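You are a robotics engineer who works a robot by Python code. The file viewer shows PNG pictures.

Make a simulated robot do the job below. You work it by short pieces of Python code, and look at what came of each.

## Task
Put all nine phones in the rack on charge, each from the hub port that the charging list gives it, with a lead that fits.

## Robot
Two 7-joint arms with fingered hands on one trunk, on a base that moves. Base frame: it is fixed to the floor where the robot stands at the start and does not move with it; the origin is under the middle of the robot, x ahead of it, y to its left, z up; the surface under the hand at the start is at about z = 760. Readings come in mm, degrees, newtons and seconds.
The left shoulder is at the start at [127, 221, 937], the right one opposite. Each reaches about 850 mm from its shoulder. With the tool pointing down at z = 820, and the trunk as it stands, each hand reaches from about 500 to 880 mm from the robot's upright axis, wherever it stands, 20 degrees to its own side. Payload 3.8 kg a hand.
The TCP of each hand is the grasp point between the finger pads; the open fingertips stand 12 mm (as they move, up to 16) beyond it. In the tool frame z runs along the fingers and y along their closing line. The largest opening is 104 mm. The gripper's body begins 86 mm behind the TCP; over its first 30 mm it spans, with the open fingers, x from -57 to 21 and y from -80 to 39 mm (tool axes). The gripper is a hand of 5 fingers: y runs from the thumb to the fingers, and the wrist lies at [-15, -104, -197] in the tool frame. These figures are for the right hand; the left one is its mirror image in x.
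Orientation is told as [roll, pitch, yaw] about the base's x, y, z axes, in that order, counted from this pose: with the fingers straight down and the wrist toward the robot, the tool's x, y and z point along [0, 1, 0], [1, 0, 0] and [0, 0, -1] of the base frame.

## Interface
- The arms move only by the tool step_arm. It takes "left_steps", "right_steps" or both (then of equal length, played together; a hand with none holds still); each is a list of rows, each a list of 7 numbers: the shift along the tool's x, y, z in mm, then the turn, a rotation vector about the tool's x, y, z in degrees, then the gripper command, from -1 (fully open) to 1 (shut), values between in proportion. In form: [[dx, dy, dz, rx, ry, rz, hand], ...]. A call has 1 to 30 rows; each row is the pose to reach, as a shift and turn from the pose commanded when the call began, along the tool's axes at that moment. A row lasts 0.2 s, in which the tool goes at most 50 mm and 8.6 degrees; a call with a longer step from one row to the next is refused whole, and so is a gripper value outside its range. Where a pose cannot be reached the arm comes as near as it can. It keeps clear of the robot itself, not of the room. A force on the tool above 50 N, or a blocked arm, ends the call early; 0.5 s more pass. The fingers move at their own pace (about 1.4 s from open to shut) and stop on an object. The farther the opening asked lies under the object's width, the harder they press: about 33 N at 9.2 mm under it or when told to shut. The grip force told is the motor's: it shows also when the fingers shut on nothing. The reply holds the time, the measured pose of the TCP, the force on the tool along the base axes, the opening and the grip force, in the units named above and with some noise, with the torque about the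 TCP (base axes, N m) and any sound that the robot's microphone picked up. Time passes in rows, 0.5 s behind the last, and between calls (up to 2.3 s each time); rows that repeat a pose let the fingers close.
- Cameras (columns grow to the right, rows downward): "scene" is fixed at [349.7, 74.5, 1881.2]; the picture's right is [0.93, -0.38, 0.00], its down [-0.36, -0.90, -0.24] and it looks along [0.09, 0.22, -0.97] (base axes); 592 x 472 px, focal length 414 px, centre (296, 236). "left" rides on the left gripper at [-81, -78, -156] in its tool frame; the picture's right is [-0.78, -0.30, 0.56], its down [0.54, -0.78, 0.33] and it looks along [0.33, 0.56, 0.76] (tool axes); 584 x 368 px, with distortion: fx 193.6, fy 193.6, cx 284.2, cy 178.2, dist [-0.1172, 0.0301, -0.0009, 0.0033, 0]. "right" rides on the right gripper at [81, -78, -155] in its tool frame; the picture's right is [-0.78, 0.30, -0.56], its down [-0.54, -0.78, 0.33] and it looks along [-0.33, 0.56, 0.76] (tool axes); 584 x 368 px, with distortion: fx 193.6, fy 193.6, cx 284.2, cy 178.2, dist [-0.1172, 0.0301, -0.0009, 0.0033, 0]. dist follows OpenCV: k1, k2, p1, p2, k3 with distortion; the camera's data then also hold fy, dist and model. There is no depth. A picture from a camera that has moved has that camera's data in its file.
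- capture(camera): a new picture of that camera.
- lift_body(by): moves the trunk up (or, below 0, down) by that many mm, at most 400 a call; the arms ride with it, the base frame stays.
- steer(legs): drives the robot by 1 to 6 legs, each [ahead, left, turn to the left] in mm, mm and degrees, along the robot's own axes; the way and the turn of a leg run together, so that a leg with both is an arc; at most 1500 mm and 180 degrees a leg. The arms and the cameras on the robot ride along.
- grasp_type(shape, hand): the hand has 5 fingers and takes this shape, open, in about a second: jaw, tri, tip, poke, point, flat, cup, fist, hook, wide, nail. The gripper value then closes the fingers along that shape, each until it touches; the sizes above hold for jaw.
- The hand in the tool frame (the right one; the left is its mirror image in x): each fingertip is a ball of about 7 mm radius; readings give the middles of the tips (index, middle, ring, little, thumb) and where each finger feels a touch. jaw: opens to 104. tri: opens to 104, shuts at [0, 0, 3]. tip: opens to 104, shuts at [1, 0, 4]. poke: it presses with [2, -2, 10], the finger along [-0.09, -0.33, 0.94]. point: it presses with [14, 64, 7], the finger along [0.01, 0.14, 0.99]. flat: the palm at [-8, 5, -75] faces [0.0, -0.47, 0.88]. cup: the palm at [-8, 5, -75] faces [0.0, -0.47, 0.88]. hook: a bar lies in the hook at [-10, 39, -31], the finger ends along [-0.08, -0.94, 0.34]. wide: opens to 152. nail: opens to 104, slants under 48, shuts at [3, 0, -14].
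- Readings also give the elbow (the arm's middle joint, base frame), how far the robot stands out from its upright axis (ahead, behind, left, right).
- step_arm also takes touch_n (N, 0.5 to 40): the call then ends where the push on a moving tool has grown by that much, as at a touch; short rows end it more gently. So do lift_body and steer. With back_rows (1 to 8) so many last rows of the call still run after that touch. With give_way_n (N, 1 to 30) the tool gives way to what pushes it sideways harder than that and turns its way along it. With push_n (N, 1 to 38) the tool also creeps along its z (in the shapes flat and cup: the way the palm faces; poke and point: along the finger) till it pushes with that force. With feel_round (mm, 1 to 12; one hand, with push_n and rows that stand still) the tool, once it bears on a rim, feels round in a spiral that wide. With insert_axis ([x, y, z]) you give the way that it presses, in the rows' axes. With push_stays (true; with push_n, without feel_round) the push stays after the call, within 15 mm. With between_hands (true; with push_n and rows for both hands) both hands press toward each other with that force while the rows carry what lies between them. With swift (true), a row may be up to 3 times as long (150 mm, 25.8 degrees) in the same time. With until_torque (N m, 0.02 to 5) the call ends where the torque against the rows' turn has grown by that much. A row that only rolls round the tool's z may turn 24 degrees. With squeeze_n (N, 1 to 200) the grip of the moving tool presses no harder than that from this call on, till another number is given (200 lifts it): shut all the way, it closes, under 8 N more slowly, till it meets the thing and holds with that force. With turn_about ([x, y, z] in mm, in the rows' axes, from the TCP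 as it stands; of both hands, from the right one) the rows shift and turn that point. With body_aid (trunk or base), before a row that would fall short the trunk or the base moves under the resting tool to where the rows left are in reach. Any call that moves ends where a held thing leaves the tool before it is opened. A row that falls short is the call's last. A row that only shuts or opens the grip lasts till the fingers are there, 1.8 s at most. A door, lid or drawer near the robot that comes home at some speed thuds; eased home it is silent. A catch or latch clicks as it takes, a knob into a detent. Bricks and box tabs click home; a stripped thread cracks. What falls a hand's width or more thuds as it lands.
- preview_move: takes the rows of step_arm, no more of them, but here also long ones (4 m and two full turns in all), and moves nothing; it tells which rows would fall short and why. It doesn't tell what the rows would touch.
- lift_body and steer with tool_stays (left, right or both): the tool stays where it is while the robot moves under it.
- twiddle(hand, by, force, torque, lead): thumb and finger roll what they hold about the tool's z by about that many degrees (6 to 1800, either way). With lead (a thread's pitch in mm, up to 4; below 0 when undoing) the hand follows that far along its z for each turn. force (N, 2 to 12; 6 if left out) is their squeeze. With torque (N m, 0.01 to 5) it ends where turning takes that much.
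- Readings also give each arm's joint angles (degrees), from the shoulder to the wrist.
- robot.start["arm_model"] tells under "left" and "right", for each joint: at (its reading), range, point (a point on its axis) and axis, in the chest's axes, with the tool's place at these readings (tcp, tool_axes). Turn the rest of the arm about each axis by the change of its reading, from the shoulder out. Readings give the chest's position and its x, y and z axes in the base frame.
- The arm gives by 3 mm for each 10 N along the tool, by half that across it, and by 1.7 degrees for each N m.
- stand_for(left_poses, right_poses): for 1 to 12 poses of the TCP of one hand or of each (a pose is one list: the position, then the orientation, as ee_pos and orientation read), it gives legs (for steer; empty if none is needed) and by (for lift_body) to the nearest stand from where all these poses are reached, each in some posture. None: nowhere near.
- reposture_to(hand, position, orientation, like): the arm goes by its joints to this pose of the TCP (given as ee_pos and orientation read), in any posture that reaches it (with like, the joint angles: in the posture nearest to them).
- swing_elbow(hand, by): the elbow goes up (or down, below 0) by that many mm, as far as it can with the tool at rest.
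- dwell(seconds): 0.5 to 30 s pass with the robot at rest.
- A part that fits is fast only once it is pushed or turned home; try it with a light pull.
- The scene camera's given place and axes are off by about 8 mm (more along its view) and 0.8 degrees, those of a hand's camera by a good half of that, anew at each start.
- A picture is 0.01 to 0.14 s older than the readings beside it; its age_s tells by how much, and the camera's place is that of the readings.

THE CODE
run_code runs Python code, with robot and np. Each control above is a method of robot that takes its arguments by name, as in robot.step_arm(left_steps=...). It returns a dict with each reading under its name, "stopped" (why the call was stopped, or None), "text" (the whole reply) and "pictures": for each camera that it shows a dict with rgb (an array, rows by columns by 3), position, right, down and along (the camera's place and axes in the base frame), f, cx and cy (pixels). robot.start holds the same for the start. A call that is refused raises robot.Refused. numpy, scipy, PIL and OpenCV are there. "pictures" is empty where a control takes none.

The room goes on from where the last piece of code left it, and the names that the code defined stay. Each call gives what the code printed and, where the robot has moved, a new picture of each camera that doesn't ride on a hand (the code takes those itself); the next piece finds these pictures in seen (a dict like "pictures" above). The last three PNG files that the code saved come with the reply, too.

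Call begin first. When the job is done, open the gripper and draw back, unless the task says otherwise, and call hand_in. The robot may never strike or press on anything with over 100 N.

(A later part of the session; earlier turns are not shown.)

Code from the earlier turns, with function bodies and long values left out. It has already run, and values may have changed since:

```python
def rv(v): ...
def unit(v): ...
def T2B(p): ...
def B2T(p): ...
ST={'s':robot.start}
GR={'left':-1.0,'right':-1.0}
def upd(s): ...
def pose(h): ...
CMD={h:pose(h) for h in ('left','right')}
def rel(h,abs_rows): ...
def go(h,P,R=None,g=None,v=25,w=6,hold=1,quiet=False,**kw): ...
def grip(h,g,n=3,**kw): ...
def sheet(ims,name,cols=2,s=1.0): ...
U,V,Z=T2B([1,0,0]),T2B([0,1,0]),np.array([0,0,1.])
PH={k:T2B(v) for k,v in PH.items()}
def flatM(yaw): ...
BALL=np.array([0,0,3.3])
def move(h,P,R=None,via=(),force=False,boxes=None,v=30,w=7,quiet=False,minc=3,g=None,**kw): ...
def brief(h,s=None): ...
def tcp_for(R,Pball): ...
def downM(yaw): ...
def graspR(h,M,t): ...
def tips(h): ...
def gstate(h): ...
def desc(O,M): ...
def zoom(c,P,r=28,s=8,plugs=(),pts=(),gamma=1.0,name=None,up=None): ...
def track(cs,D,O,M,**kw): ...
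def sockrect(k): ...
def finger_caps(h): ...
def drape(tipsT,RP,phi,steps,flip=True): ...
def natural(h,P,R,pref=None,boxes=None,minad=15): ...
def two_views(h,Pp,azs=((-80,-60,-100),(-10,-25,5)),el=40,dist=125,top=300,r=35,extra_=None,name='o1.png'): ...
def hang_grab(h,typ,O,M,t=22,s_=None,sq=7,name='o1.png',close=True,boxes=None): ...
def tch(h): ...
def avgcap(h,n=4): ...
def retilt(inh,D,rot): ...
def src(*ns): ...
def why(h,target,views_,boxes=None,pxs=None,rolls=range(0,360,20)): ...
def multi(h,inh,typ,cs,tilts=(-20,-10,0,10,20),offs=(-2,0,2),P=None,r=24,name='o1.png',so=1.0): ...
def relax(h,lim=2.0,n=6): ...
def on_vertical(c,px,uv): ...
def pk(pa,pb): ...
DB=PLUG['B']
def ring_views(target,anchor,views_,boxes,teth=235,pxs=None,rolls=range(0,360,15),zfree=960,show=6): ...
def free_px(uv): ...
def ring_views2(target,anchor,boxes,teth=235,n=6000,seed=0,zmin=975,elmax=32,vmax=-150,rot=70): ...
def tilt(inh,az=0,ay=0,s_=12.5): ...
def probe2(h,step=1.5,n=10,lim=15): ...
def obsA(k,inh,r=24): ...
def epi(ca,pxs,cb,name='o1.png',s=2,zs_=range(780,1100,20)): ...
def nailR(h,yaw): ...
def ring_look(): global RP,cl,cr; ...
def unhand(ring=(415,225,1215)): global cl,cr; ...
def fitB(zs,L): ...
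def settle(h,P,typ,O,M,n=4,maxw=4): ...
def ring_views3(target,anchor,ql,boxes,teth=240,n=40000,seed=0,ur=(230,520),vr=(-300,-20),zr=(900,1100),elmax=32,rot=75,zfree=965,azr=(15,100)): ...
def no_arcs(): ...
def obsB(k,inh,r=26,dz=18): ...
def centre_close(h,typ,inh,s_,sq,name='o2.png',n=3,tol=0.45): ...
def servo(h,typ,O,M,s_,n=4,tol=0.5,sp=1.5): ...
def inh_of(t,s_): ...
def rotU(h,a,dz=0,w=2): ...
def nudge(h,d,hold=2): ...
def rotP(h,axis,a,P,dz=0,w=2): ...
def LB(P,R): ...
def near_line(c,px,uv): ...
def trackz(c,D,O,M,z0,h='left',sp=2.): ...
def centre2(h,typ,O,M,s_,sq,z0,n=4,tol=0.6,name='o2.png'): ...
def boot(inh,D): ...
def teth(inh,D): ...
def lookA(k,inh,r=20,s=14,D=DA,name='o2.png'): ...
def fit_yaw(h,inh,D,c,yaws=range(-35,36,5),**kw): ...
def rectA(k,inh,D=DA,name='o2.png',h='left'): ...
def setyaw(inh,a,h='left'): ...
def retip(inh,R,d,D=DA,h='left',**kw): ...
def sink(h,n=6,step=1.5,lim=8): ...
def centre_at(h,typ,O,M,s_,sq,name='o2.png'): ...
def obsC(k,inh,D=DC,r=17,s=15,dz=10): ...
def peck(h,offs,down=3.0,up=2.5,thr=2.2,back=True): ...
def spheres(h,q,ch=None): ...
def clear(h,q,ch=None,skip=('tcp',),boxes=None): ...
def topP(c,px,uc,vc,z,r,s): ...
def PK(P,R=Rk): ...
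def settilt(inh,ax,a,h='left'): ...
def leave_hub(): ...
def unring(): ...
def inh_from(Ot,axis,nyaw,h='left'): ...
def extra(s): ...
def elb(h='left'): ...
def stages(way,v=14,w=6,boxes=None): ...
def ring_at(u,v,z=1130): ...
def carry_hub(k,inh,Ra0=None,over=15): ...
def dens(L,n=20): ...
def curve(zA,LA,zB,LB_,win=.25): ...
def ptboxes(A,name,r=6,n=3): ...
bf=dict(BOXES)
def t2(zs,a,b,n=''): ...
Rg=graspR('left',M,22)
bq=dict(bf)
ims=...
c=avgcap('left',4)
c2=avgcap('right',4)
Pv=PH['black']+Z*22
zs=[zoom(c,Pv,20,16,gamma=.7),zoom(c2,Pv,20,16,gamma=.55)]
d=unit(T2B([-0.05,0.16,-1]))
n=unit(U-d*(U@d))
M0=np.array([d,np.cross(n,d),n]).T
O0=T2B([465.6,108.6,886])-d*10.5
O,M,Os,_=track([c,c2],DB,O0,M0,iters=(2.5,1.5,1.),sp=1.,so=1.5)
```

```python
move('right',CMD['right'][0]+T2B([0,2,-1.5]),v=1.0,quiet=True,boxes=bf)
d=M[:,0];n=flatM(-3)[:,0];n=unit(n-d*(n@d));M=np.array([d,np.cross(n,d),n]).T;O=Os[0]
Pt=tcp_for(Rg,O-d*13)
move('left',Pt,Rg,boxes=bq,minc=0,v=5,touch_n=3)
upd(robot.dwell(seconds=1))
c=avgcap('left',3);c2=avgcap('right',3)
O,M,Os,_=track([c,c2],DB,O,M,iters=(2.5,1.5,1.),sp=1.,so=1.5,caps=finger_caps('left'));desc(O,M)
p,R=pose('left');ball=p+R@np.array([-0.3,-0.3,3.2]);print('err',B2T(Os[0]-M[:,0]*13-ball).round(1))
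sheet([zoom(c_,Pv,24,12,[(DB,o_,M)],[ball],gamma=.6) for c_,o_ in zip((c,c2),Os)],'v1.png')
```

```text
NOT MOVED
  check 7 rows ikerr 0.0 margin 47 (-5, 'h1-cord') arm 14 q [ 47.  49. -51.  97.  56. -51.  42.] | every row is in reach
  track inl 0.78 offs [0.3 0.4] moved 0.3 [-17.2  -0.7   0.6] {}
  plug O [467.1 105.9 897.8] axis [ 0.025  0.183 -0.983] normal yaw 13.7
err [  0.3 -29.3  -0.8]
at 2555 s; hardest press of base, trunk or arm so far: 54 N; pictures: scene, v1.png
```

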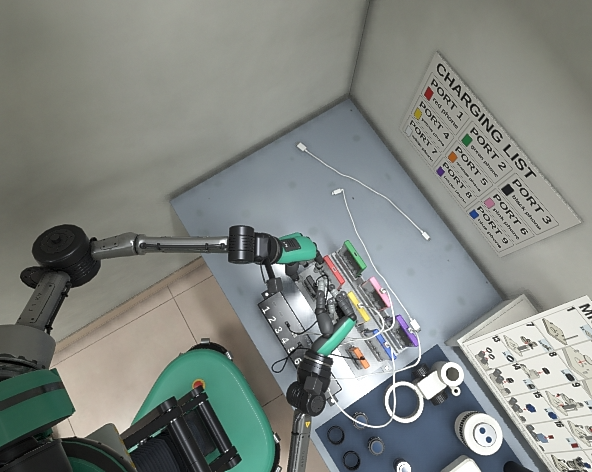

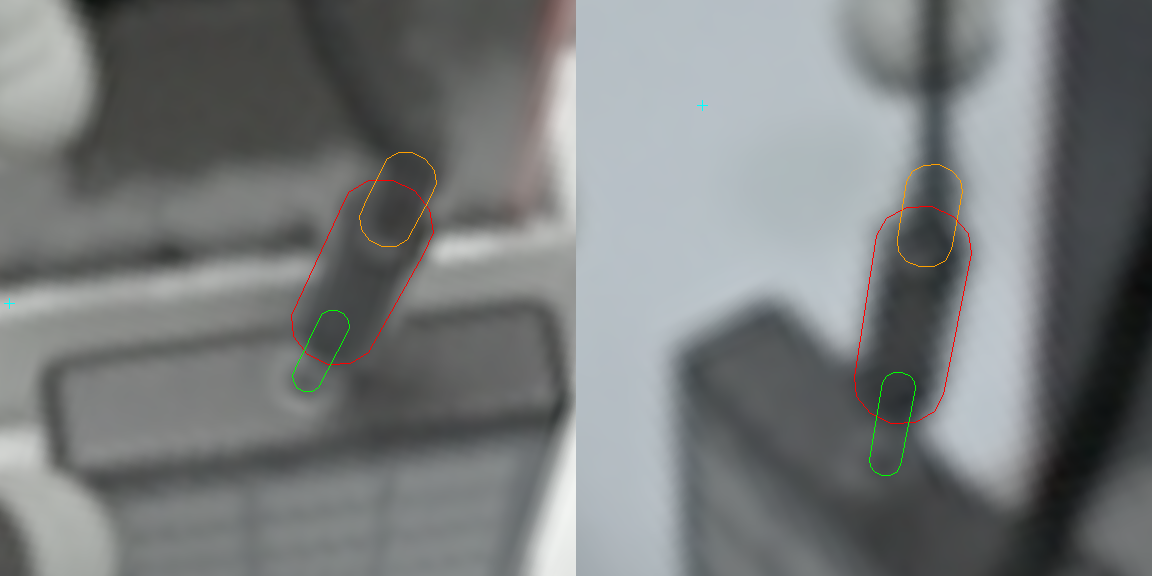

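```python
Rg=graspR('left',downM(-3),30);d=M[:,0];O=Os[0];Pt=tcp_for(Rg,O-d*13)
s=move('left',Pt,Rg,via=[(Pt+V*22,Rg)],boxes=bq,minc=0,v=5,w=4,touch_n=3)
def seeB(O,M,s_=13,name='v1.png'):
    upd(robot.dwell(seconds=1))
    c=avgcap('left',3);c2=avgcap('right',3)
    O,M,Os,_=track([c,c2],DB,O,M,iters=(2.5,1.5,1.),sp=1.,so=1.5,caps=finger_caps('left'));desc(O,M)
    p,R=pose('left');ball=p+R@np.array([-0.3,-0.3,3.2]);e=Os[0]-M[:,0]*s_-ball;print('err',B2T(e).round(1))
    sheet([zoom(c_,PH['black']+Z*22,24,12,[(DB,o_,M)],[ball,sockrect('black')],gamma=.6) for c_,o_ in zip((c,c2),Os)],name);return Os[0],M,e
O,M,e=seeB(O,M)
```

```text
left T [465.6 105.5 912.2] ori [-29.9, 0.0, 7.4] F [-0.3  0.5  0. ] gap 27.7 gf 0.1 q [ 45  51 -50  95  66 -45  38] elb [  76  378 1087]
  track inl 0.73 offs [0.2 0.2] moved 0.7 [9.9 0.  0.1] {}
  plug O [467.2 105.8 898.3] axis [ 0.025  0.185 -0.982] normal yaw 4.0
err [ 1.6 -0.8  1.5]
at 2557 s; hardest press of base, trunk or arm so far: 54 N; pictures: scene, v1.png
```

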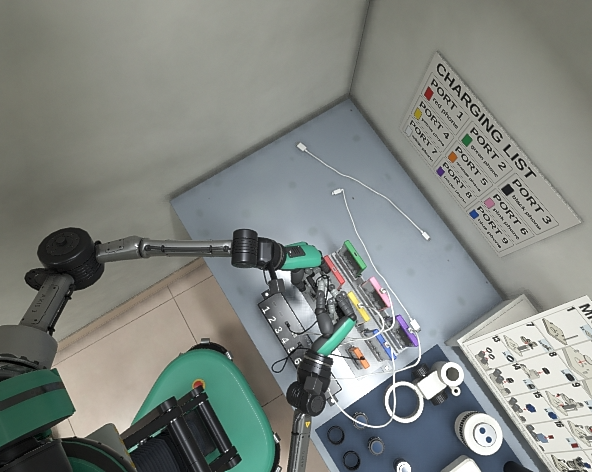

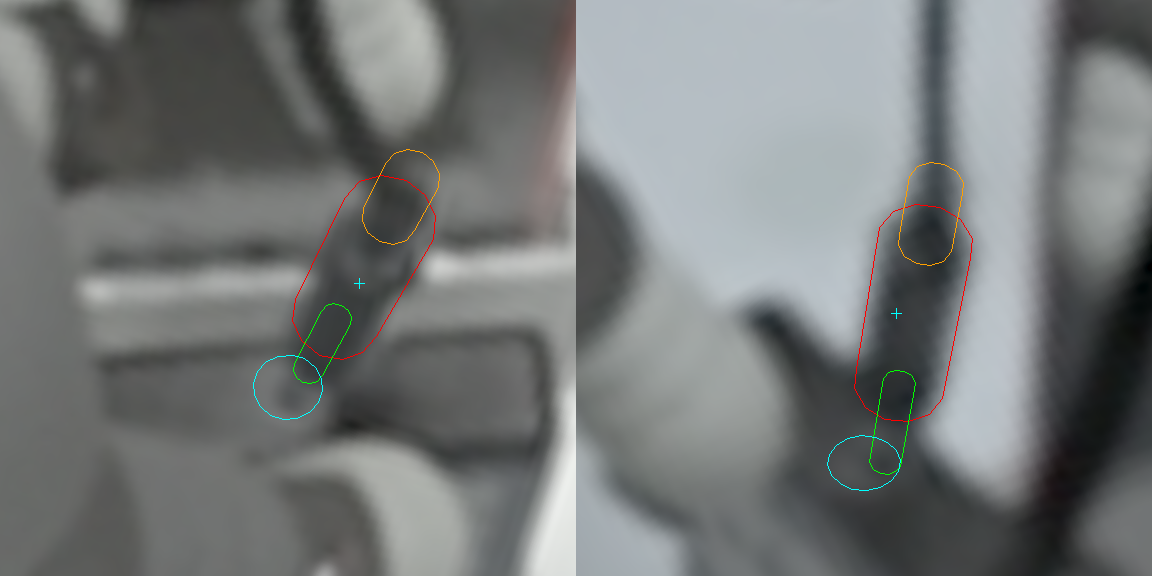

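```python
go('left',CMD['left'][0]+T2B([0.6,-0.4,0.5]),v=1,quiet=True)
grip('left',0.72,1);grip('left',1.0,4,squeeze_n=6);gstate('left');brief('left')
c=avgcap('left',3);c2=avgcap('right',3);p,R=pose('left');ball=p+R@BALL
sheet([zoom(c_,PH['black']+Z*22,24,12,[],[ball,sockrect('black')],gamma=.6) for c_ in (c,c2)],'v1.png');print(B2T(ball).round(1))
```

```text
left t 2560.8 gap 5.3 gf 6.1 tips [[-1.8, 8.7, 4.2], [0.2, -9.2, 2.3]] left_touch: [[-0.3, 4.1, 2.3], -, -, -, [0.5, -3.1, 2.9]]
left T [466.7 103.5 914.1] ori [-29.9, 0.0, 7.5] F [-0.4 -0.   0.1] gap 5.3 gf 6.1 q [ 45  51 -50  95  65 -45  38] elb [  81  374 1087]
[466.6 101.8 911.2]
at 2561 s; hardest press of base, trunk or arm so far: 54 N; pictures: scene, v1.png
```

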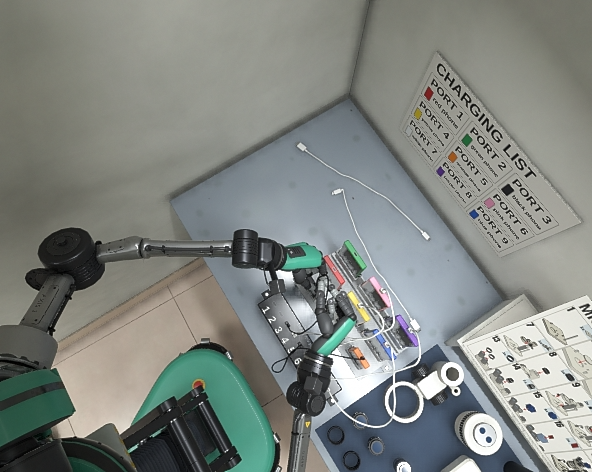

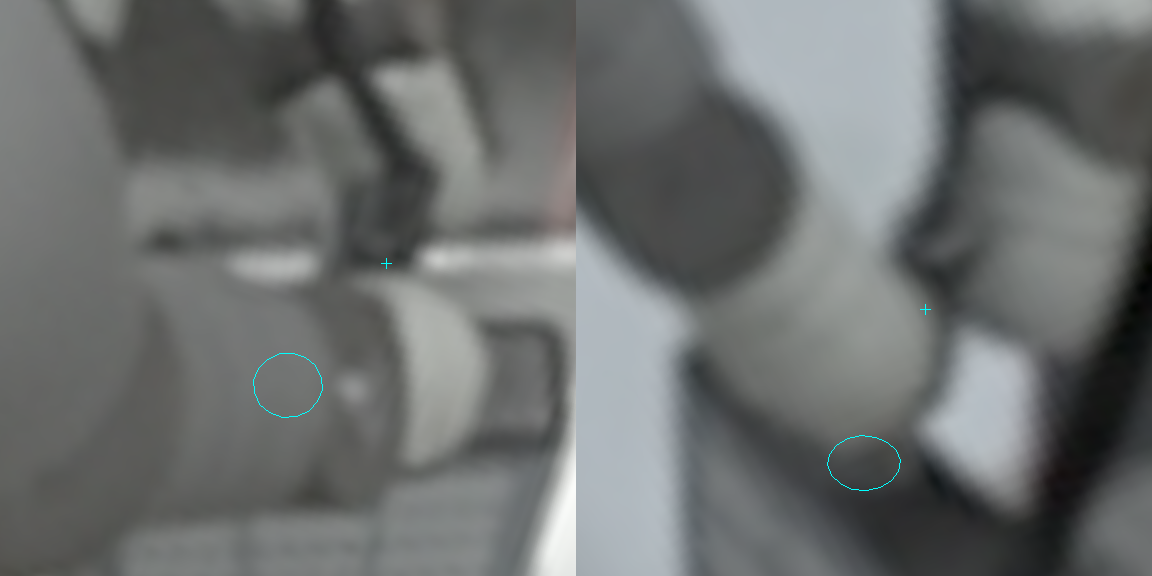

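```python
p,R=CMD['left'];piv=T2B([466.5,108.2,886]);Q=rv(U*-10.0)
move('left',piv+Q@(p-piv),Q@R,boxes=bf,minc=0,v=1.5,w=2)
c=avgcap('left',2);c2=avgcap('right',3);p,R=pose('left');ball=p+R@BALL;print(B2T(ball).round(1))
ims=[zoom(c_,PH['black']+Z*18,24,10,[],[ball,sockrect('black')],gamma=.6) for c_ in (c,c2)]
r=sink('left',6,1.5,3.5)
c=avgcap('left',2);c2=avgcap('right',3);p,R=pose('left');ball=p+R@BALL
sheet(ims+[zoom(c_,PH['black']+Z*18,24,10,[],[ball,sockrect('black')],gamma=.6) for c_ in (c,c2)],'v1.png')
```

```text
left T [467.9 109.9 915.3] ori [-39.9, -0.5, 7.4] F [-0.2 -0.4  0.5] gap 5.3 gf 6.2 q [ 40  52 -46  91  80 -39  28] elb [  64  381 1079]
[467.8 107.8 912.8]
  ball [467.3 107.9 911.5] F [0.  0.1 0.4] skew 2.0 gap 5.3
  ball [466.7 107.1 910.6] F [0.1 0.5 0.9] skew 2.0 gap 5.3
  ball [465.5 106.6 909.4] F [0.  0.  2.8] skew 2.0 gap 5.3
  ball [467.1 107.8 907.8] F [ 0.4 -0.5  4. ] skew 1.5 gap 5.3
at 2565 s; hardest press of base, trunk or arm so far: 54 N; pictures: scene, v1.png
```

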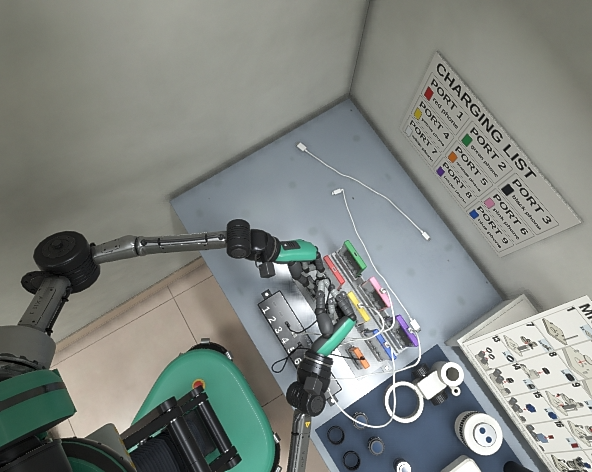

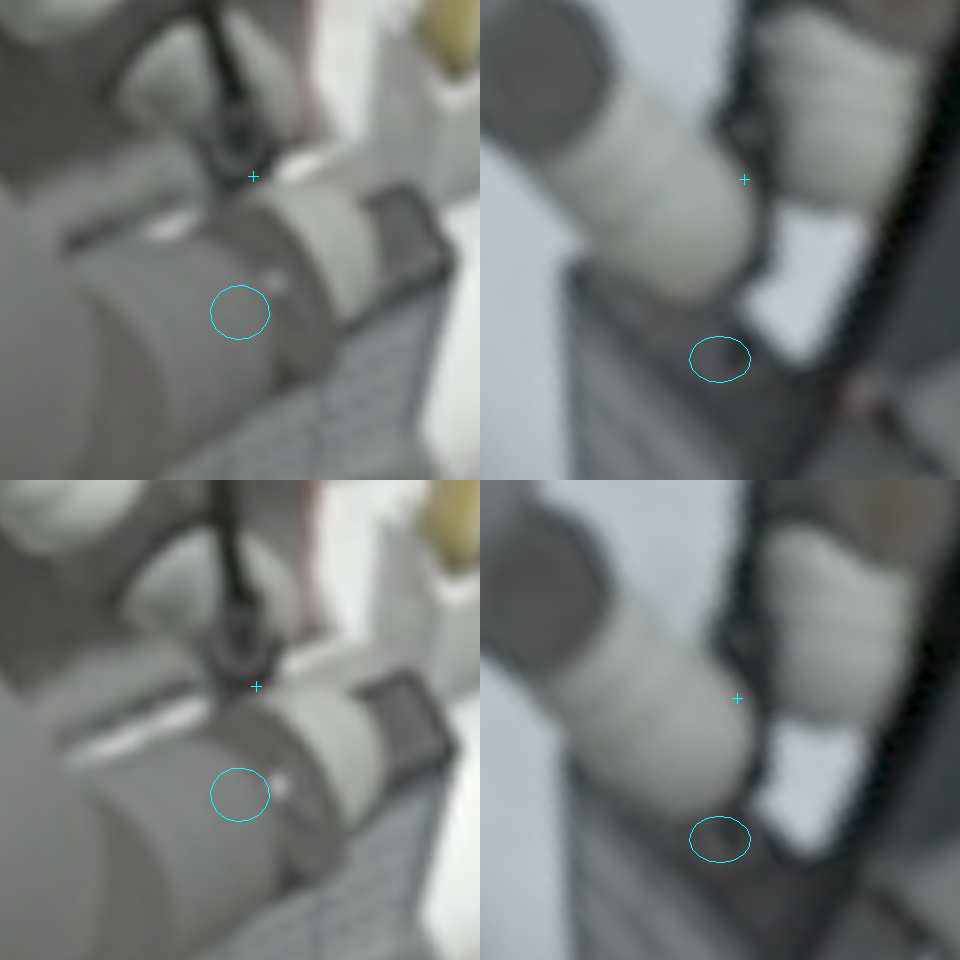

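```python
r=sink('left',4,1.2,5.8)
c2=avgcap('right',3);ims=[zoom(c2,PH['black']+Z*18,24,10,[],[sockrect('black')],gamma=.6)]
print(r)
```

```text
ball [466.  107.6 905.5] F [ 0.2 -0.6  4.2] skew 1.5 gap 5.3
  ball [466.5 107.1 904.8] F [ 0.3 -0.6  3. ] skew 1.9 gap 6.8
  ball [466.8 106.9 904.3] F [ 0. -1.  4.] skew 1.9 gap 7.0
  ball [465.5 107.3 902.8] F [ 0.2 -1.1  5.1] skew 0.4 gap 7.7
False
at 2568 s; hardest press of base, trunk or arm so far: 54 N; pictures: scene
```

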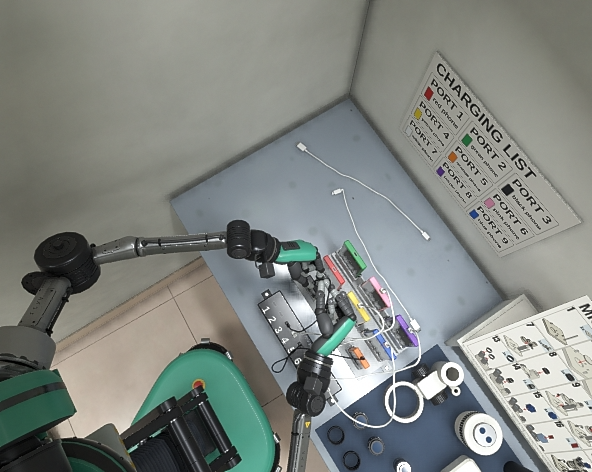

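```python
move('right',CMD['right'][0]+T2B([0,3,-5]),v=2.0,quiet=True,boxes=bf)
relax('left');grip('left',0.5,2);upd(robot.dwell(seconds=1))
O=T2B([466.5,108.3,892]);M=downM(-3)
O,M,e=seeB(O,M,26.5);brief('left')
c=avgcap('left',3);c2=avgcap('right',4);sheet([zoom(c_,PH['black']+Z*16,20,14,gamma=.6) for c_ in (c,c2)],'v2.png')
```

```text
relaxed F [ 0.  -0.3 -0.2]
  track inl 0.77 offs [1.  0.8] moved 0.8 [20.1 -0.9 -1.2] {}
  plug O [465.8 108.6 892.4] axis [ 0.01  -0.024 -1.   ] normal yaw -23.1
err [-0.2  3.3 13.2]
left T [465.3 108.1 907.5] ori [-40.0, -0.3, 7.5] F [-0.   0.1 -0.1] gap 25.5 gf 0.1 q [ 40  52 -46  91  80 -38  28] elb [  65  381 1078]
at 2577 s; hardest press of base, trunk or arm so far: 54 N; pictures: scene, v1.png, v2.png
```

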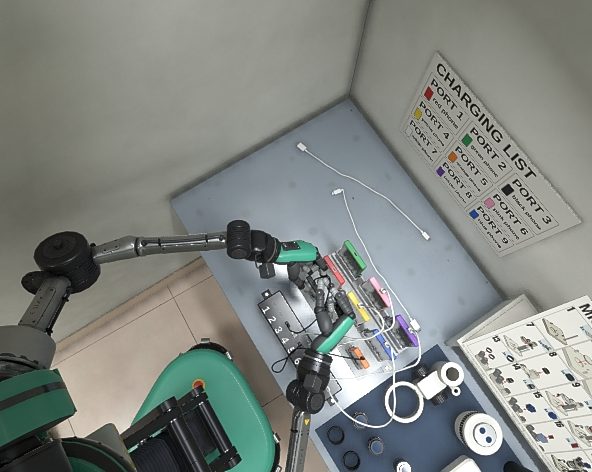

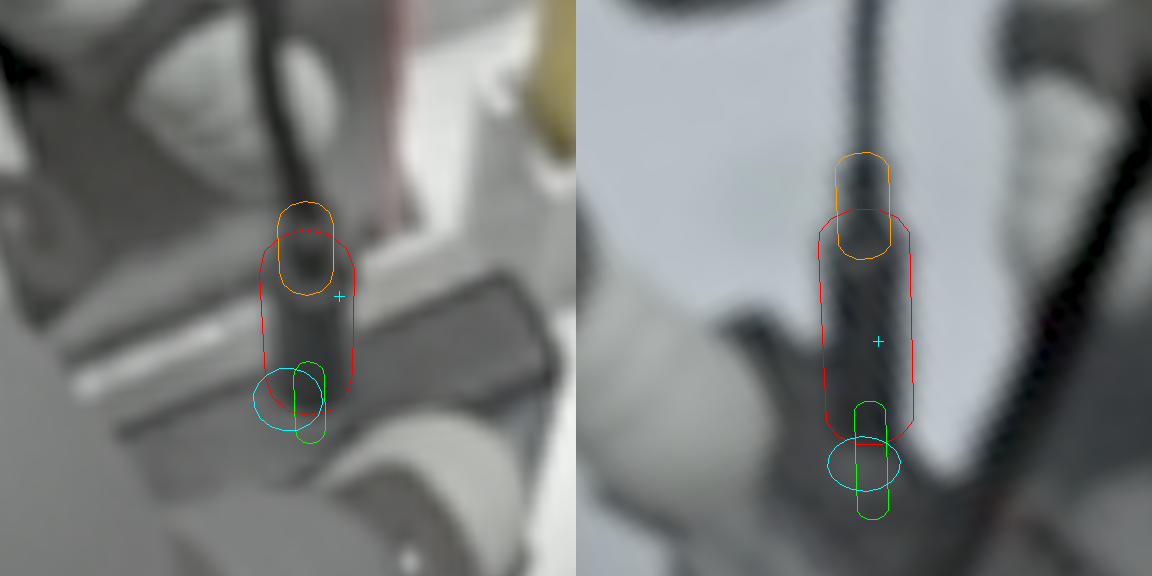

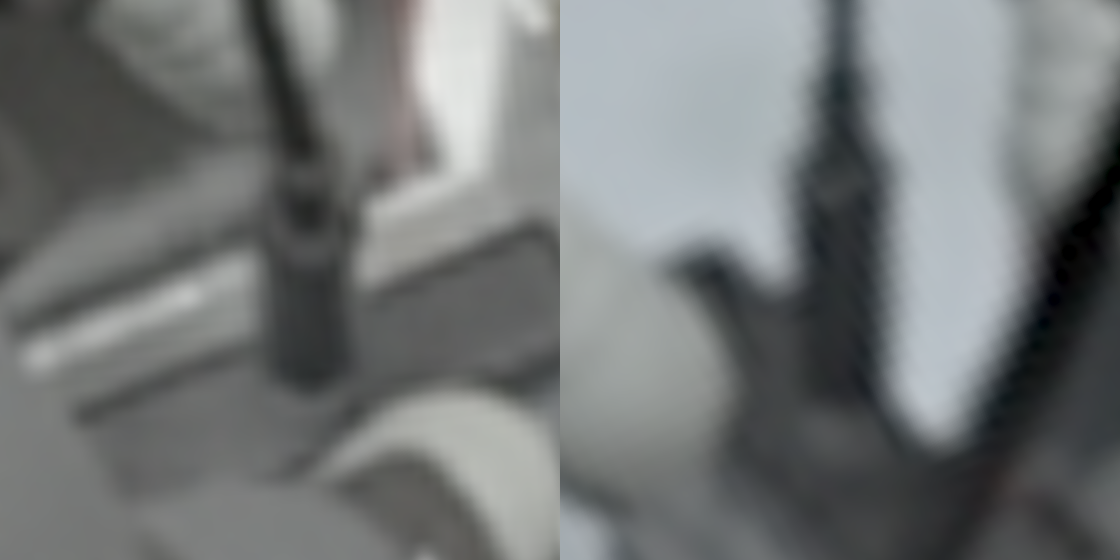

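```python
go('left',CMD['left'][0]+e,v=3,quiet=True)
O,M,e=seeB(O,M,26.5)
if np.linalg.norm(e[:2])>0.6:
    go('left',CMD['left'][0]+e*[1,1,0],v=1.5,quiet=True);O,M,e=seeB(O,M,26.5)
```

```text
track inl 0.76 offs [0.5 0.6] moved 1.2 [-16.7   0.4  -0.5] {}
  plug O [465.4 108.1 892.9] axis [ 0.001 -0.031 -1.   ] normal yaw -6.5
err [-0.   0.7  1.2]
  track inl 0.77 offs [0.5 0.2] moved 0.9 [17.1 -0.1 -0. ] {}
  plug O [465.9 108.1 893.5] axis [ 0.002 -0.032 -0.999] normal yaw -23.5
err [-0.5 -0.3  1.1]
at 2582 s; hardest press of base, trunk or arm so far: 54 N; pictures: scene, v1.png
```

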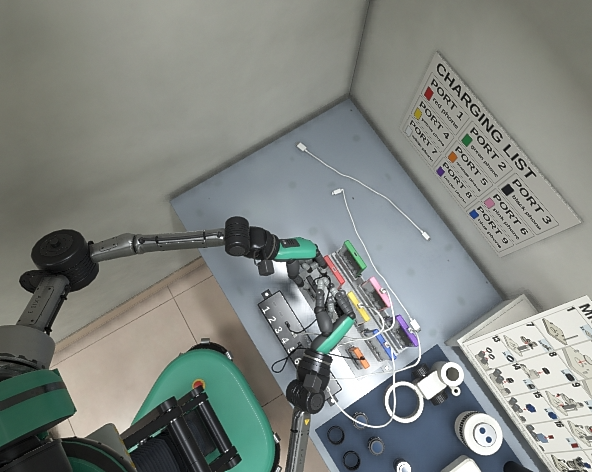

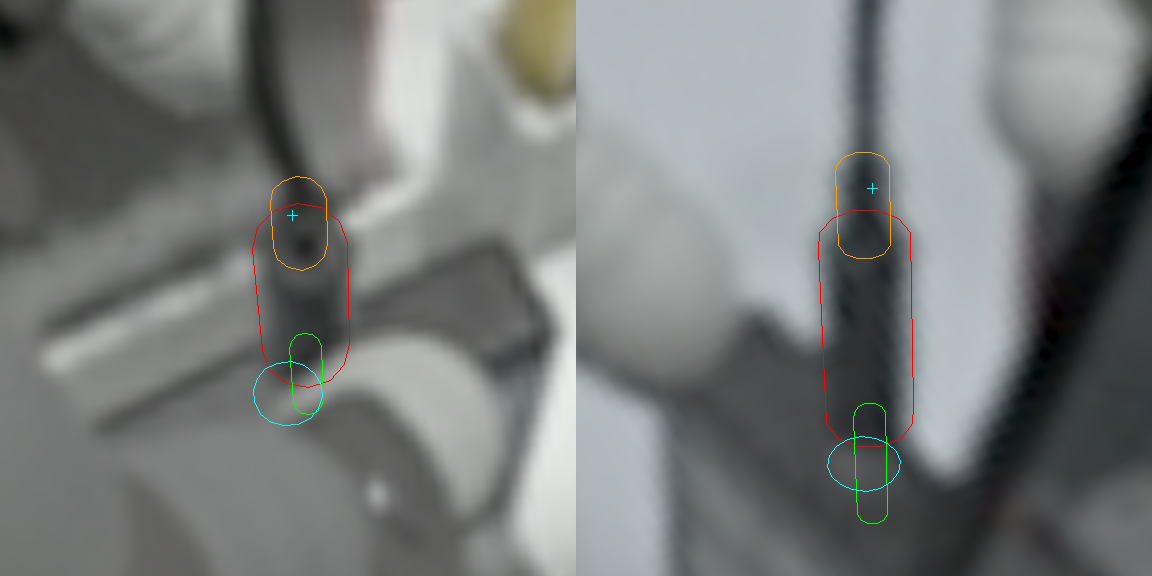

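```python
go('left',CMD['left'][0]+T2B([-0.6,-0.6,0]),v=1,quiet=True)
grip('left',0.72,1);grip('left',1.0,4,squeeze_n=6.5);gstate('left');brief('left')
r=probe2('left',1.5,14,14);print(r)
c=avgcap('left',2);c2=avgcap('right',4);sheet([zoom(c_,PH['black']+Z*20,24,12,gamma=.6) for c_ in (c,c2)],'v2.png')
```

```text
left t 2585.0 gap 0.0 gf 2.8 tips [[-2.2, 4.8, 3.9], [0.9, -10.3, 3.9]] left_touch: [[-1.9, 0.1, 5.7], -, -, -, [-0.6, -5.0, 5.3]]
left T [465.7 112.8 922.4] ori [-40.0, -0.4, 7.5] F [-0.   0.2  1. ] gap 0.0 gf 2.8 q [ 40  53 -45  92  81 -40  28] elb [  65  382 1083]
  z 921.1 F [0.  0.2 4.1] gap 0.0 gf 6.2
  z 920.6 F [0.4 0.9 5.6] gap 0.0 gf 6.3
  z 920.2 F [0.3 0.9 6.8] gap 0.0 gf 6.6
  z 918.9 F [0.2 1.8 7.6] gap 0.0 gf 6.3
  z 918.4 F [0.2 2.1 9.4] gap 0.0 gf 4.9
  z 918.1 F [ 0.   2.3 11.1] gap 0.0 gf 4.7
  z 917.6 F [ 0.5  1.9 12.9] gap 0.0 gf 5.0
  z 917.1 F [-0.1  3.4 14.4] gap 0.0 gf 5.7
False
at 2591 s; hardest press of base, trunk or arm so far: 54 N; pictures: scene, v2.png
```

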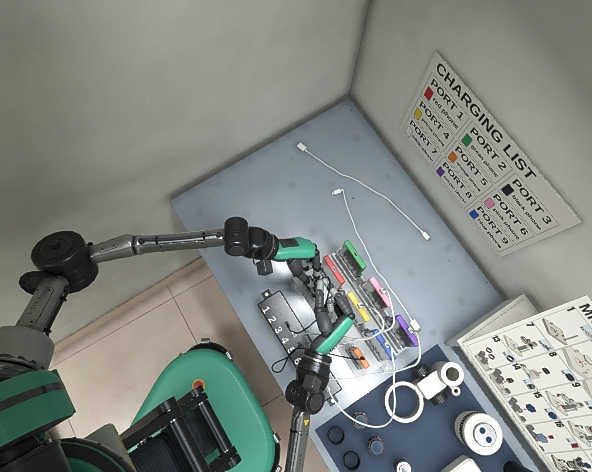

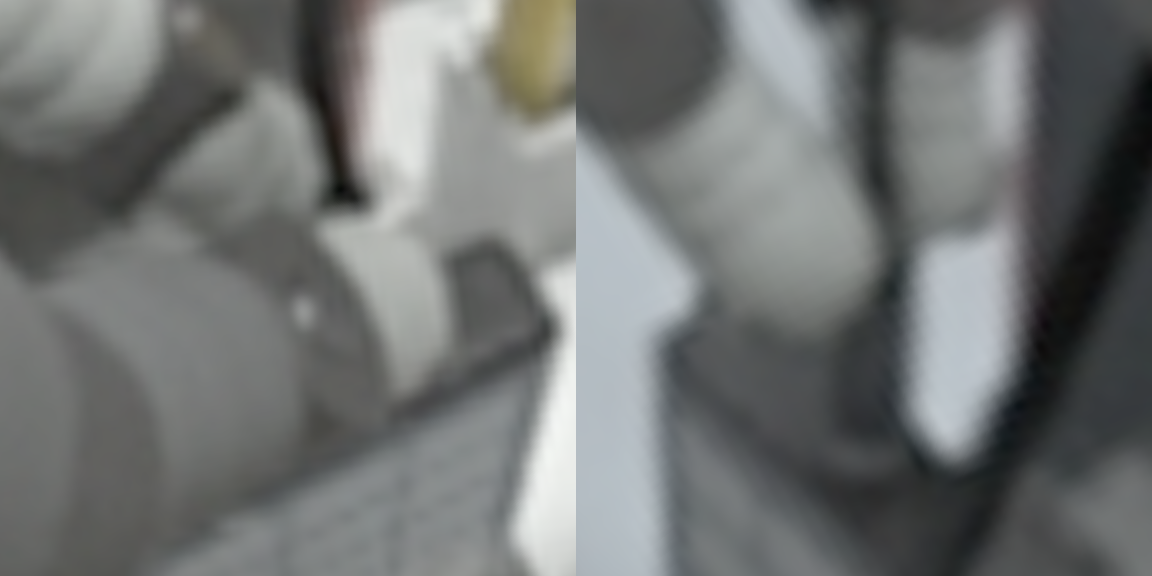

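```python
def step(h,dT,n=3):
    p0,Rc=CMD[h];P=p0+T2B(dT)
    s=upd(robot.step_arm(**{h+'_steps':rel(h,[(P,Rc,GR[h])]*n)}));extra(s);CMD[h]=(P,Rc)
    p,R=pose(h);f=B2T(s[h+'_mean force']);t=tips(h);print('  ',dT,'ball',B2T(p+R@BALL).round(1),'F',f.round(1),'skew',round(t[1,0]-t[0,0],1),'gap',s[h+'_finger_gap'])
    return 'snap' in s['text']
for d in ([0,1,0],[0,1,0],[0,0.6,0]):
    if step('left',d): break
gstate('left')
c=avgcap('left',2);c2=avgcap('right',4);sheet([zoom(c_,PH['black']+Z*20,24,12,gamma=.6) for c_ in (c,c2)],'v2.png')
```

```text
[0, 1, 0] ball [467.  111.5 914.5] F [ 0.6  2.7 14.1] skew -1.3 gap 0.0
   [0, 1, 0] ball [467.4 113.5 913.9] F [ 1.1  1.6 12.2] skew -1.3 gap 0.0
   [0, 0.6, 0] ball [467.3 113.5 913.9] F [ 0.8  2.2 12.1] skew -1.3 gap 0.0
   left t 2593.3 gap 0.0 gf 5.2 tips [[-0.8, 4.7, 3.6], [-2.1, -8.9, 4.4]] left_touch: [[-2.1, 1.4, 6.8], -, -, -, [-2.5, -4.2, 6.4]]
at 2593 s; hardest press of base, trunk or arm so far: 54 N; pictures: scene, v2.png
```

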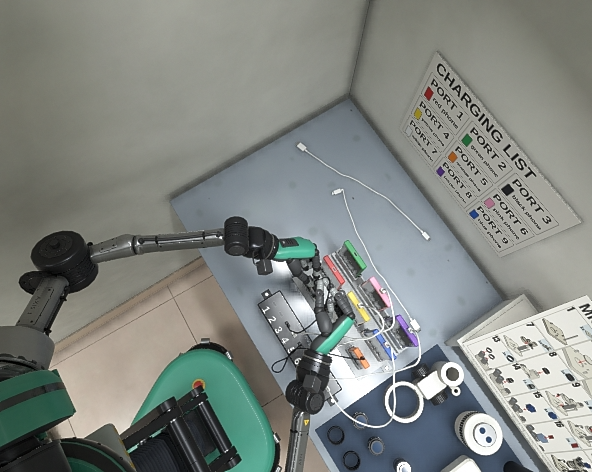

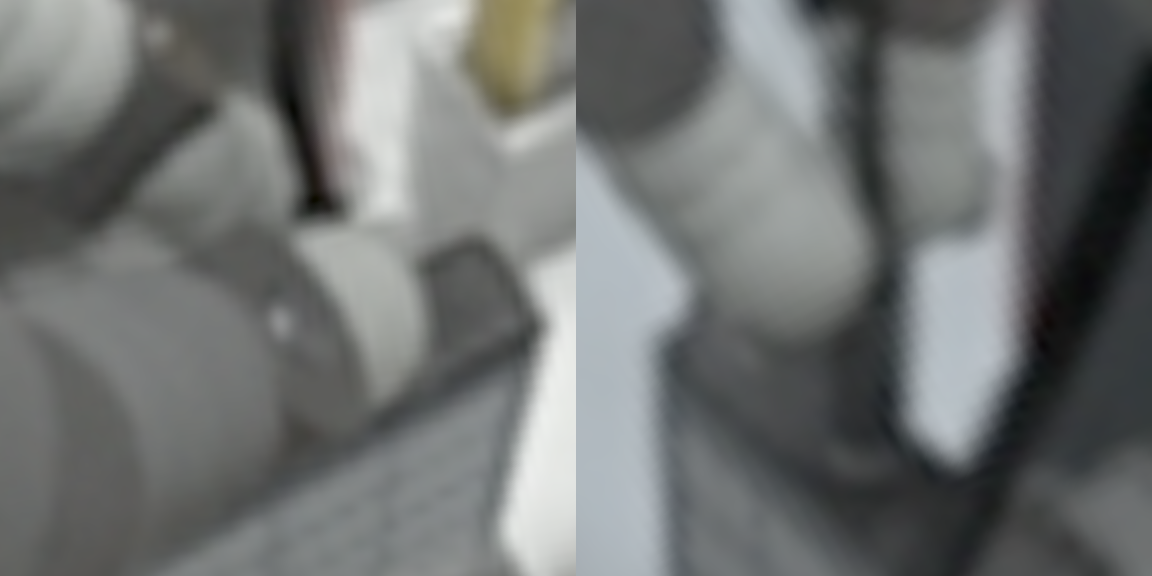

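```python
relax('left',1.0);grip('left',0.5,2)
Rg=graspR('left',downM(-3),28);Pt=tcp_for(Rg,T2B([465.2,107.8,919]))
move('left',Pt,Rg,boxes=bf,minc=0,v=3,w=3)
O=T2B([465.6,108.2,892]);M=downM(-3)
O,M,e=seeB(O,M,26.5)
c=avgcap('left',3);c2=avgcap('right',4);p,R=pose('left');ball=p+R@np.array([-0.3,-0.3,3.2]);sheet([zoom(c_,PH['black']+Z*20,20,14,pts=[ball],gamma=.7) for c_ in (c,c2)],'v2.png')
```

```text
relaxed F [0.3 0.9 0.7]
left T [465.  108.8 921.4] ori [-28.0, -0.2, 7.7] F [ 0.1 -0.1  0.7] gap 24.1 gf 0.1 q [ 46  52 -50  97  64 -47  40] elb [  79  381 1090]
  track inl 0.8 offs [1.  0.7] moved 1.4 [16.3 -0.1 -0.3] {}
  plug O [466.9 108.6 891.8] axis [ 0.001 -0.005 -1.   ] normal yaw -19.3
err [ 2.8  2.3 -0.2]
at 2601 s; hardest press of base, trunk or arm so far: 54 N; pictures: scene, v1.png, v2.png
```

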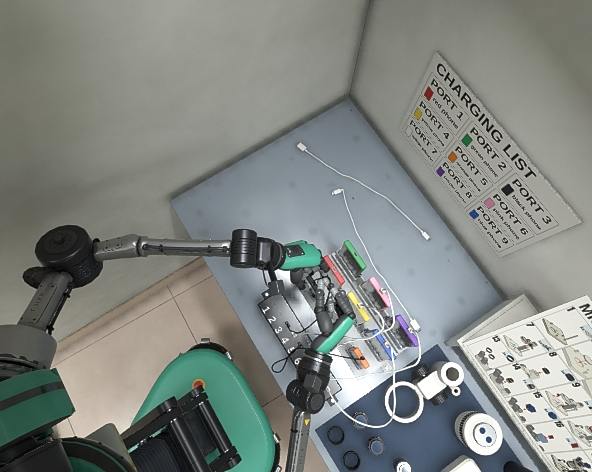

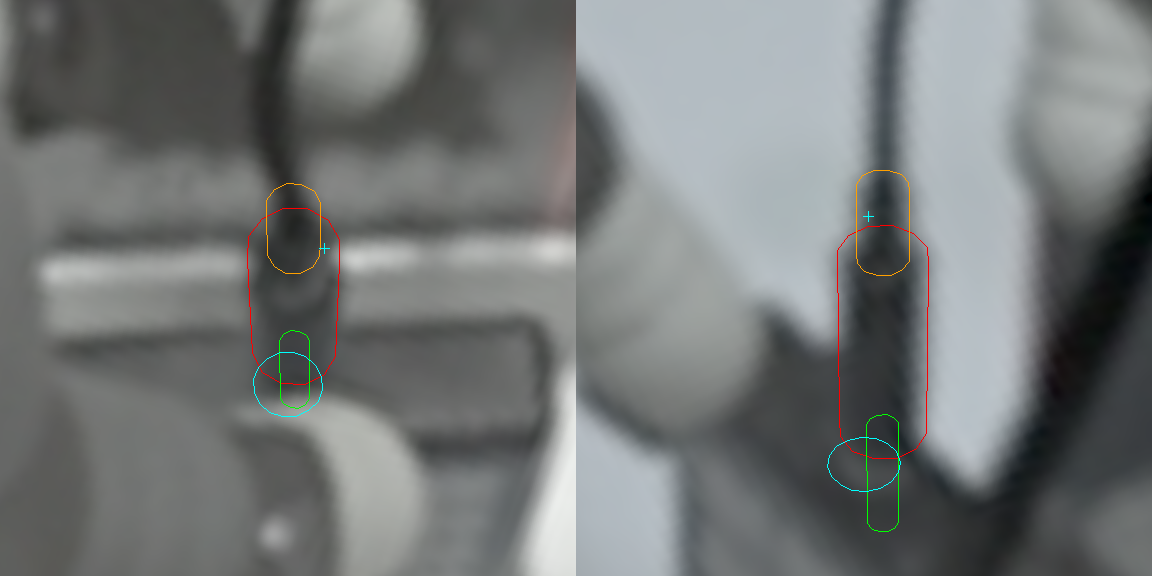

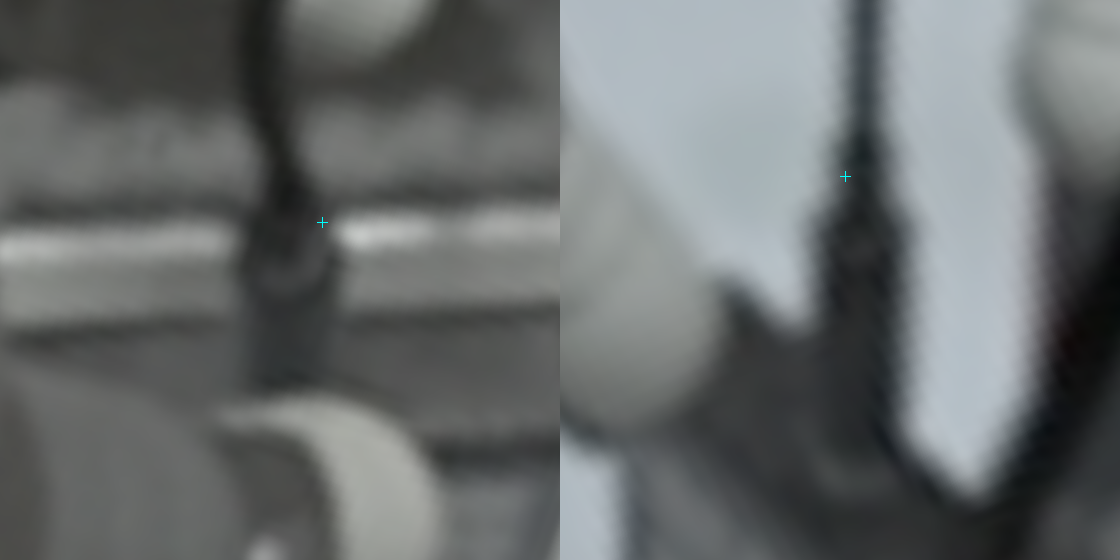

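```python
go('left',CMD['left'][0]+T2B([0.8,1.4,0]),v=1,quiet=True)
grip('left',0.72,1);grip('left',1.0,4,squeeze_n=6.5);gstate('left');brief('left')
def push(h,n=12,dz=1.3,lim=16,k=0.35):
    f=np.zeros(3)
    for i in range(n):
        d=np.clip(f[:2]*k,-.6,.6)*(np.abs(f[:2])>0.5)
        if step(h,[round(d[0],1),round(d[1],1),-dz]): return True
        f=B2T(ST[h+'_mean force'] if isinstance(ST,dict) and h+'_mean force' in ST else [0,0,0]);t=tips(h)
        if f[2]>lim or abs(t[1,0]-t[0,0])>6: return False
    return False
print(type(ST), 'left_mean force' in ST)
r=push('left',4,1.3,15);print(r);gstate('left')
```

```text
left t 2604.7 gap 0.0 gf 6.1 tips [[-2.0, 7.0, 4.9], [0.6, -8.1, 2.7]] left_touch: [[-0.3, 1.7, 3.6], -, -, -, [-0.3, -2.9, 2.8]]
left T [466.2 110.7 924.3] ori [-28.2, -0.1, 7.6] F [-0.   0.   0.3] gap 0.0 gf 6.1 q [ 46  52 -50  96  64 -47  40] elb [  79  381 1090]
<class 'dict'> False
   [np.float64(0.0), np.float64(0.0), -1.3] ball [465.8 109.6 921. ] F [ 0.2 -0.3  2.6] skew 2.6 gap 0.0
   [np.float64(0.0), np.float64(0.0), -1.3] ball [466.2 109.6 920.7] F [0.5 0.2 3.6] skew 2.6 gap 0.0
   [np.float64(0.0), np.float64(0.0), -1.3] ball [465.4 110.3 918.3] F [ 0.1 -0.8  4.2] skew 2.1 gap 0.0
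   [np.float64(0.0), np.float64(0.0), -1.3] ball [466.9 108.5 915.2] F [-0.1 -2.6  2.4] skew 0.8 gap 0.0
False
   left t 2607.6 gap 0.0 gf 6.1 tips [[-1.4, 3.4, 4.0], [-0.6, -4.8, 1.7]] None
at 2608 s; hardest press of base, trunk or arm so far: 54 N; pictures: scene
```

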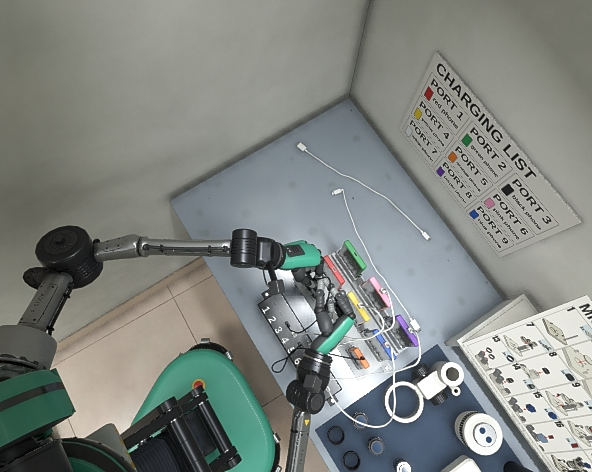

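```python
def step(h,dT,n=3):
    p0,Rc=CMD[h];P=p0+T2B(dT)
    s=upd(robot.step_arm(**{h+'_steps':rel(h,[(P,Rc,GR[h])]*n)}));extra(s);CMD[h]=(P,Rc)
    p,R=pose(h);f=B2T(s[h+'_mean force']);t=tips(h);step.f=f;print('  ',np.round(dT,1),'ball',B2T(p+R@BALL).round(1),'F',f.round(1),'tips',t[0].round(1),t[1].round(1))
    return 'snap' in s['text']
def push(h,n=12,dz=1.3,lim=16,k=0.35,f=None):
    f=np.zeros(3) if f is None else f
    for i in range(n):
        d=np.clip(f[:2]*k,-.6,.6)*(np.abs(f[:2])>0.5)
        if step(h,[d[0],d[1],-dz]): return True
        f=step.f;t=tips(h)
        if f[2]>lim or abs(t[1,0]-t[0,0])>6 or t[0,1]-t[1,1]<10.5: return False
    return False
step('left',[0,-1,3]);grip('left',0.5,2)
Pt=tcp_for(Rg,T2B([466,110.2,918]))
move('left',Pt,Rg,boxes=bf,minc=0,v=3,w=3)
O=T2B([466,108.6,890]);M=downM(-3)
O,M,e=seeB(O,M,26.5)
c=avgcap('left',3);c2=avgcap('right',4);p,R=pose('left');ball=p+R@np.array([-0.3,-0.3,3.2]);sheet([zoom(c_,PH['black']+Z*20,20,14,pts=[ball],gamma=.7) for c_ in (c,c2)],'v2.png')
```

```text
[ 0 -1  3] ball [465.2 107.9 916.1] F [ 0.  -2.1 -0.2] tips [-1.4  3.4  4. ] [-0.6 -4.8  1.7]
left T [465.7 112.9 921.5] ori [-28.1, -0.2, 7.5] F [0.4 0.  0. ] gap 27.2 gf 0.0 q [ 46  53 -50  96  65 -46  39] elb [  79  381 1092]
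  track inl 0.71 offs [0.5 0.6] moved 1.0 [-17.9  -1.2  -0.4] {}
  plug O [466.7 109.2 890.3] axis [ 0.021 -0.005 -1.   ] normal yaw 14.9
err [ 0.9 -1.2 -2.1]
at 2611 s; hardest press of base, trunk or arm so far: 54 N; pictures: scene, v1.png, v2.png
```

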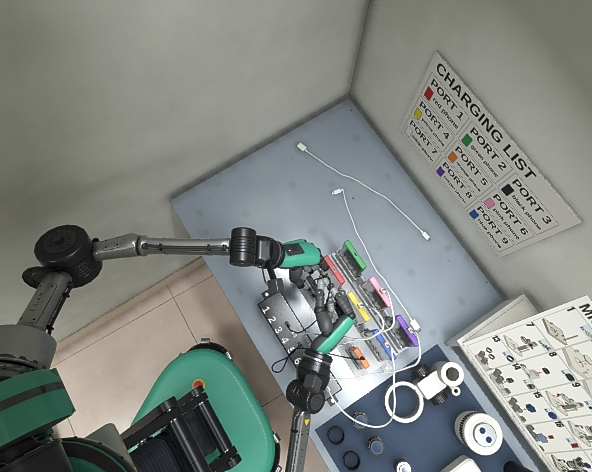

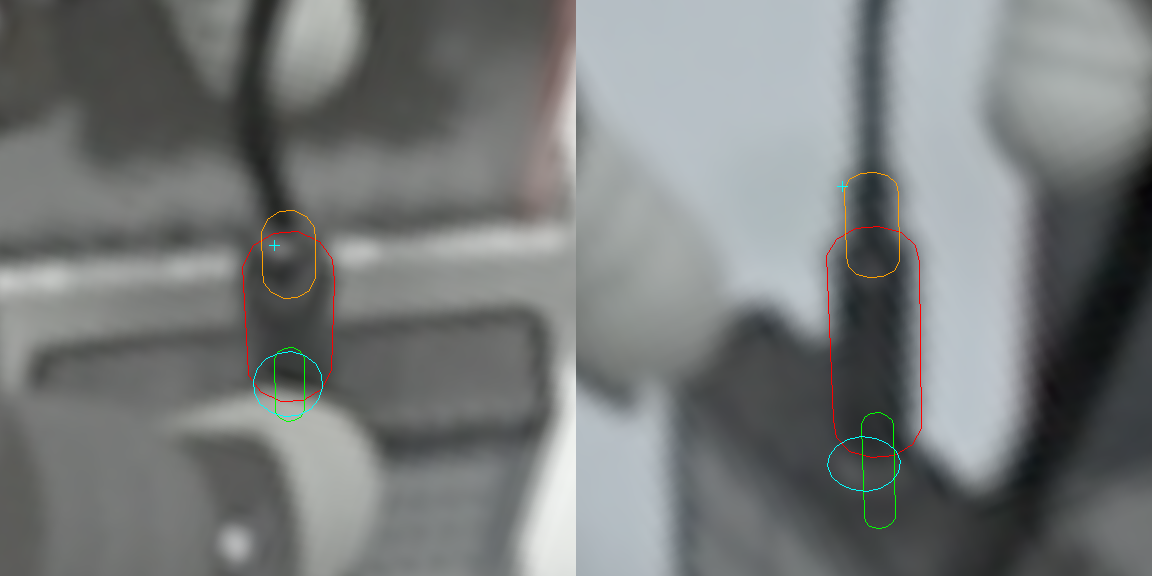

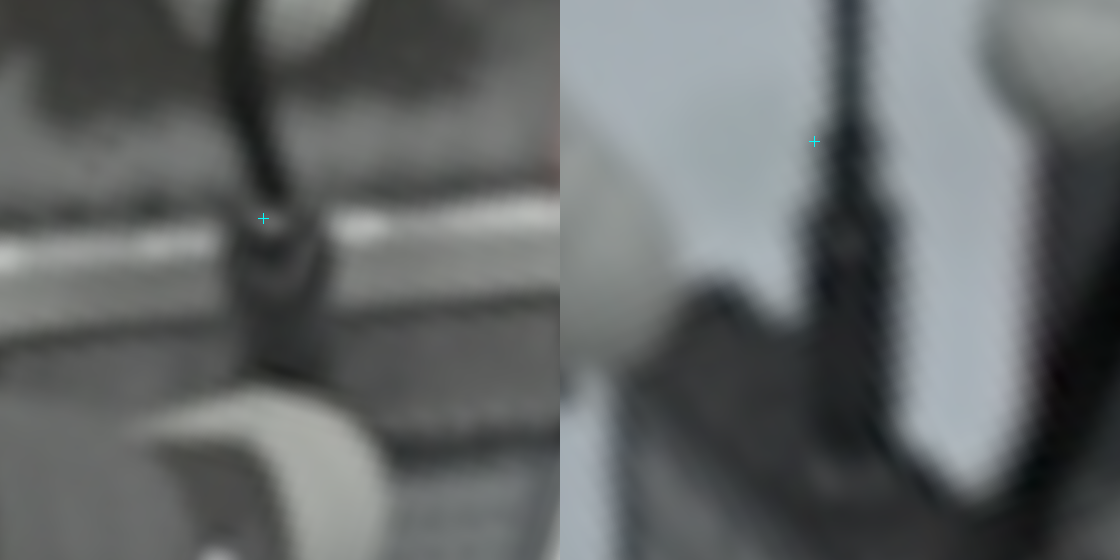

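```python
go('left',CMD['left'][0]+T2B([0.5,-0.7,-1.0]),v=1,quiet=True)
upd(robot.dwell(seconds=1));c=avgcap('left',3);p,R=pose('left');ball=p+R@np.array([-0.3,-0.3,3.2]);i0=zoom(c,PH['black']+Z*20,20,14,pts=[ball],gamma=.7)
grip('left',0.72,1);grip('left',1.0,4,squeeze_n=6.0);gstate('left');brief('left')
r=push('left',14,1.3,17);print(r);gstate('left')
sheet([i0,zoom(avgcap('right',3),PH['black']+Z*20,20,14,gamma=.7)],'v2.png')
```

```text
left t 2616.6 gap 0.1 gf 6.0 tips [[-2.0, 4.9, 5.1], [-0.1, -9.7, 4.2]] left_touch: [[-0.3, 2.3, 3.4], -, -, -, [-0.6, -5.3, 4.4]]
left T [466.1 113.2 920.1] ori [-28.0, -0.1, 7.6] F [-0.1 -0.1  0.7] gap 0.1 gf 6.0 q [ 46  52 -50  96  65 -46  39] elb [  78  382 1090]
   [ 0.   0.  -1.3] ball [466.3 111.8 916.9] F [-0.2 -0.3  2.8] tips [-2.   4.9  5.1] [-0.1 -9.7  4.2]
   [-0.  -0.  -1.3] ball [466.3 111.4 916.7] F [0.3 0.2 4.1] tips [-2.   4.9  5.1] [-0.1 -9.7  4.2]
   [ 0.   0.  -1.3] ball [466.5 110.5 916.6] F [0.5 0.5 5.3] tips [-1.8  5.2  3.3] [-0.1 -9.7  4.2]
   [ 0.   0.2 -1.3] ball [466.2 110.8 916.1] F [ 0.4 -0.4  6.5] tips [-1.8  5.2  3.3] [-0.1 -9.7  4.2]
   [ 0.  -0.  -1.3] ball [466.7 109.5 916.9] F [-0.3 -0.1  7.7] tips [-1.8  5.2  3.3] [-0.1 -9.7  4.2]
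   [-0.  -0.  -1.3] ball [467.  109.1 916.5] F [0.3 0.  9.4] tips [-1.8  5.2  3.3] [-0.1 -9.7  4.2]
   [ 0.   0.  -1.3] ball [465.9 109.8 914.9] F [-0.2  0.1 11.2] tips [-1.8  5.2  3.3] [-0.1 -9.7  4.2]
  >> heard: snap
   [-0.   0.  -1.3] ball [466.5 110.4 913. ] F [ 0.5 -0.3  9. ] tips [-1.8  5.2  3.3] [-0.1 -9.7  4.2]
True
   left t 2622.3 gap 0.1 gf 5.7 tips [[-1.8, 5.2, 3.3], [-0.1, -9.7, 4.2]] left_touch: [[-1.1, 1.0, 4.9], -, -, -, [-0.2, -5.0, 3.8]]
at 2622 s; hardest press of base, trunk or arm so far: 54 N; pictures: scene, v2.png
```

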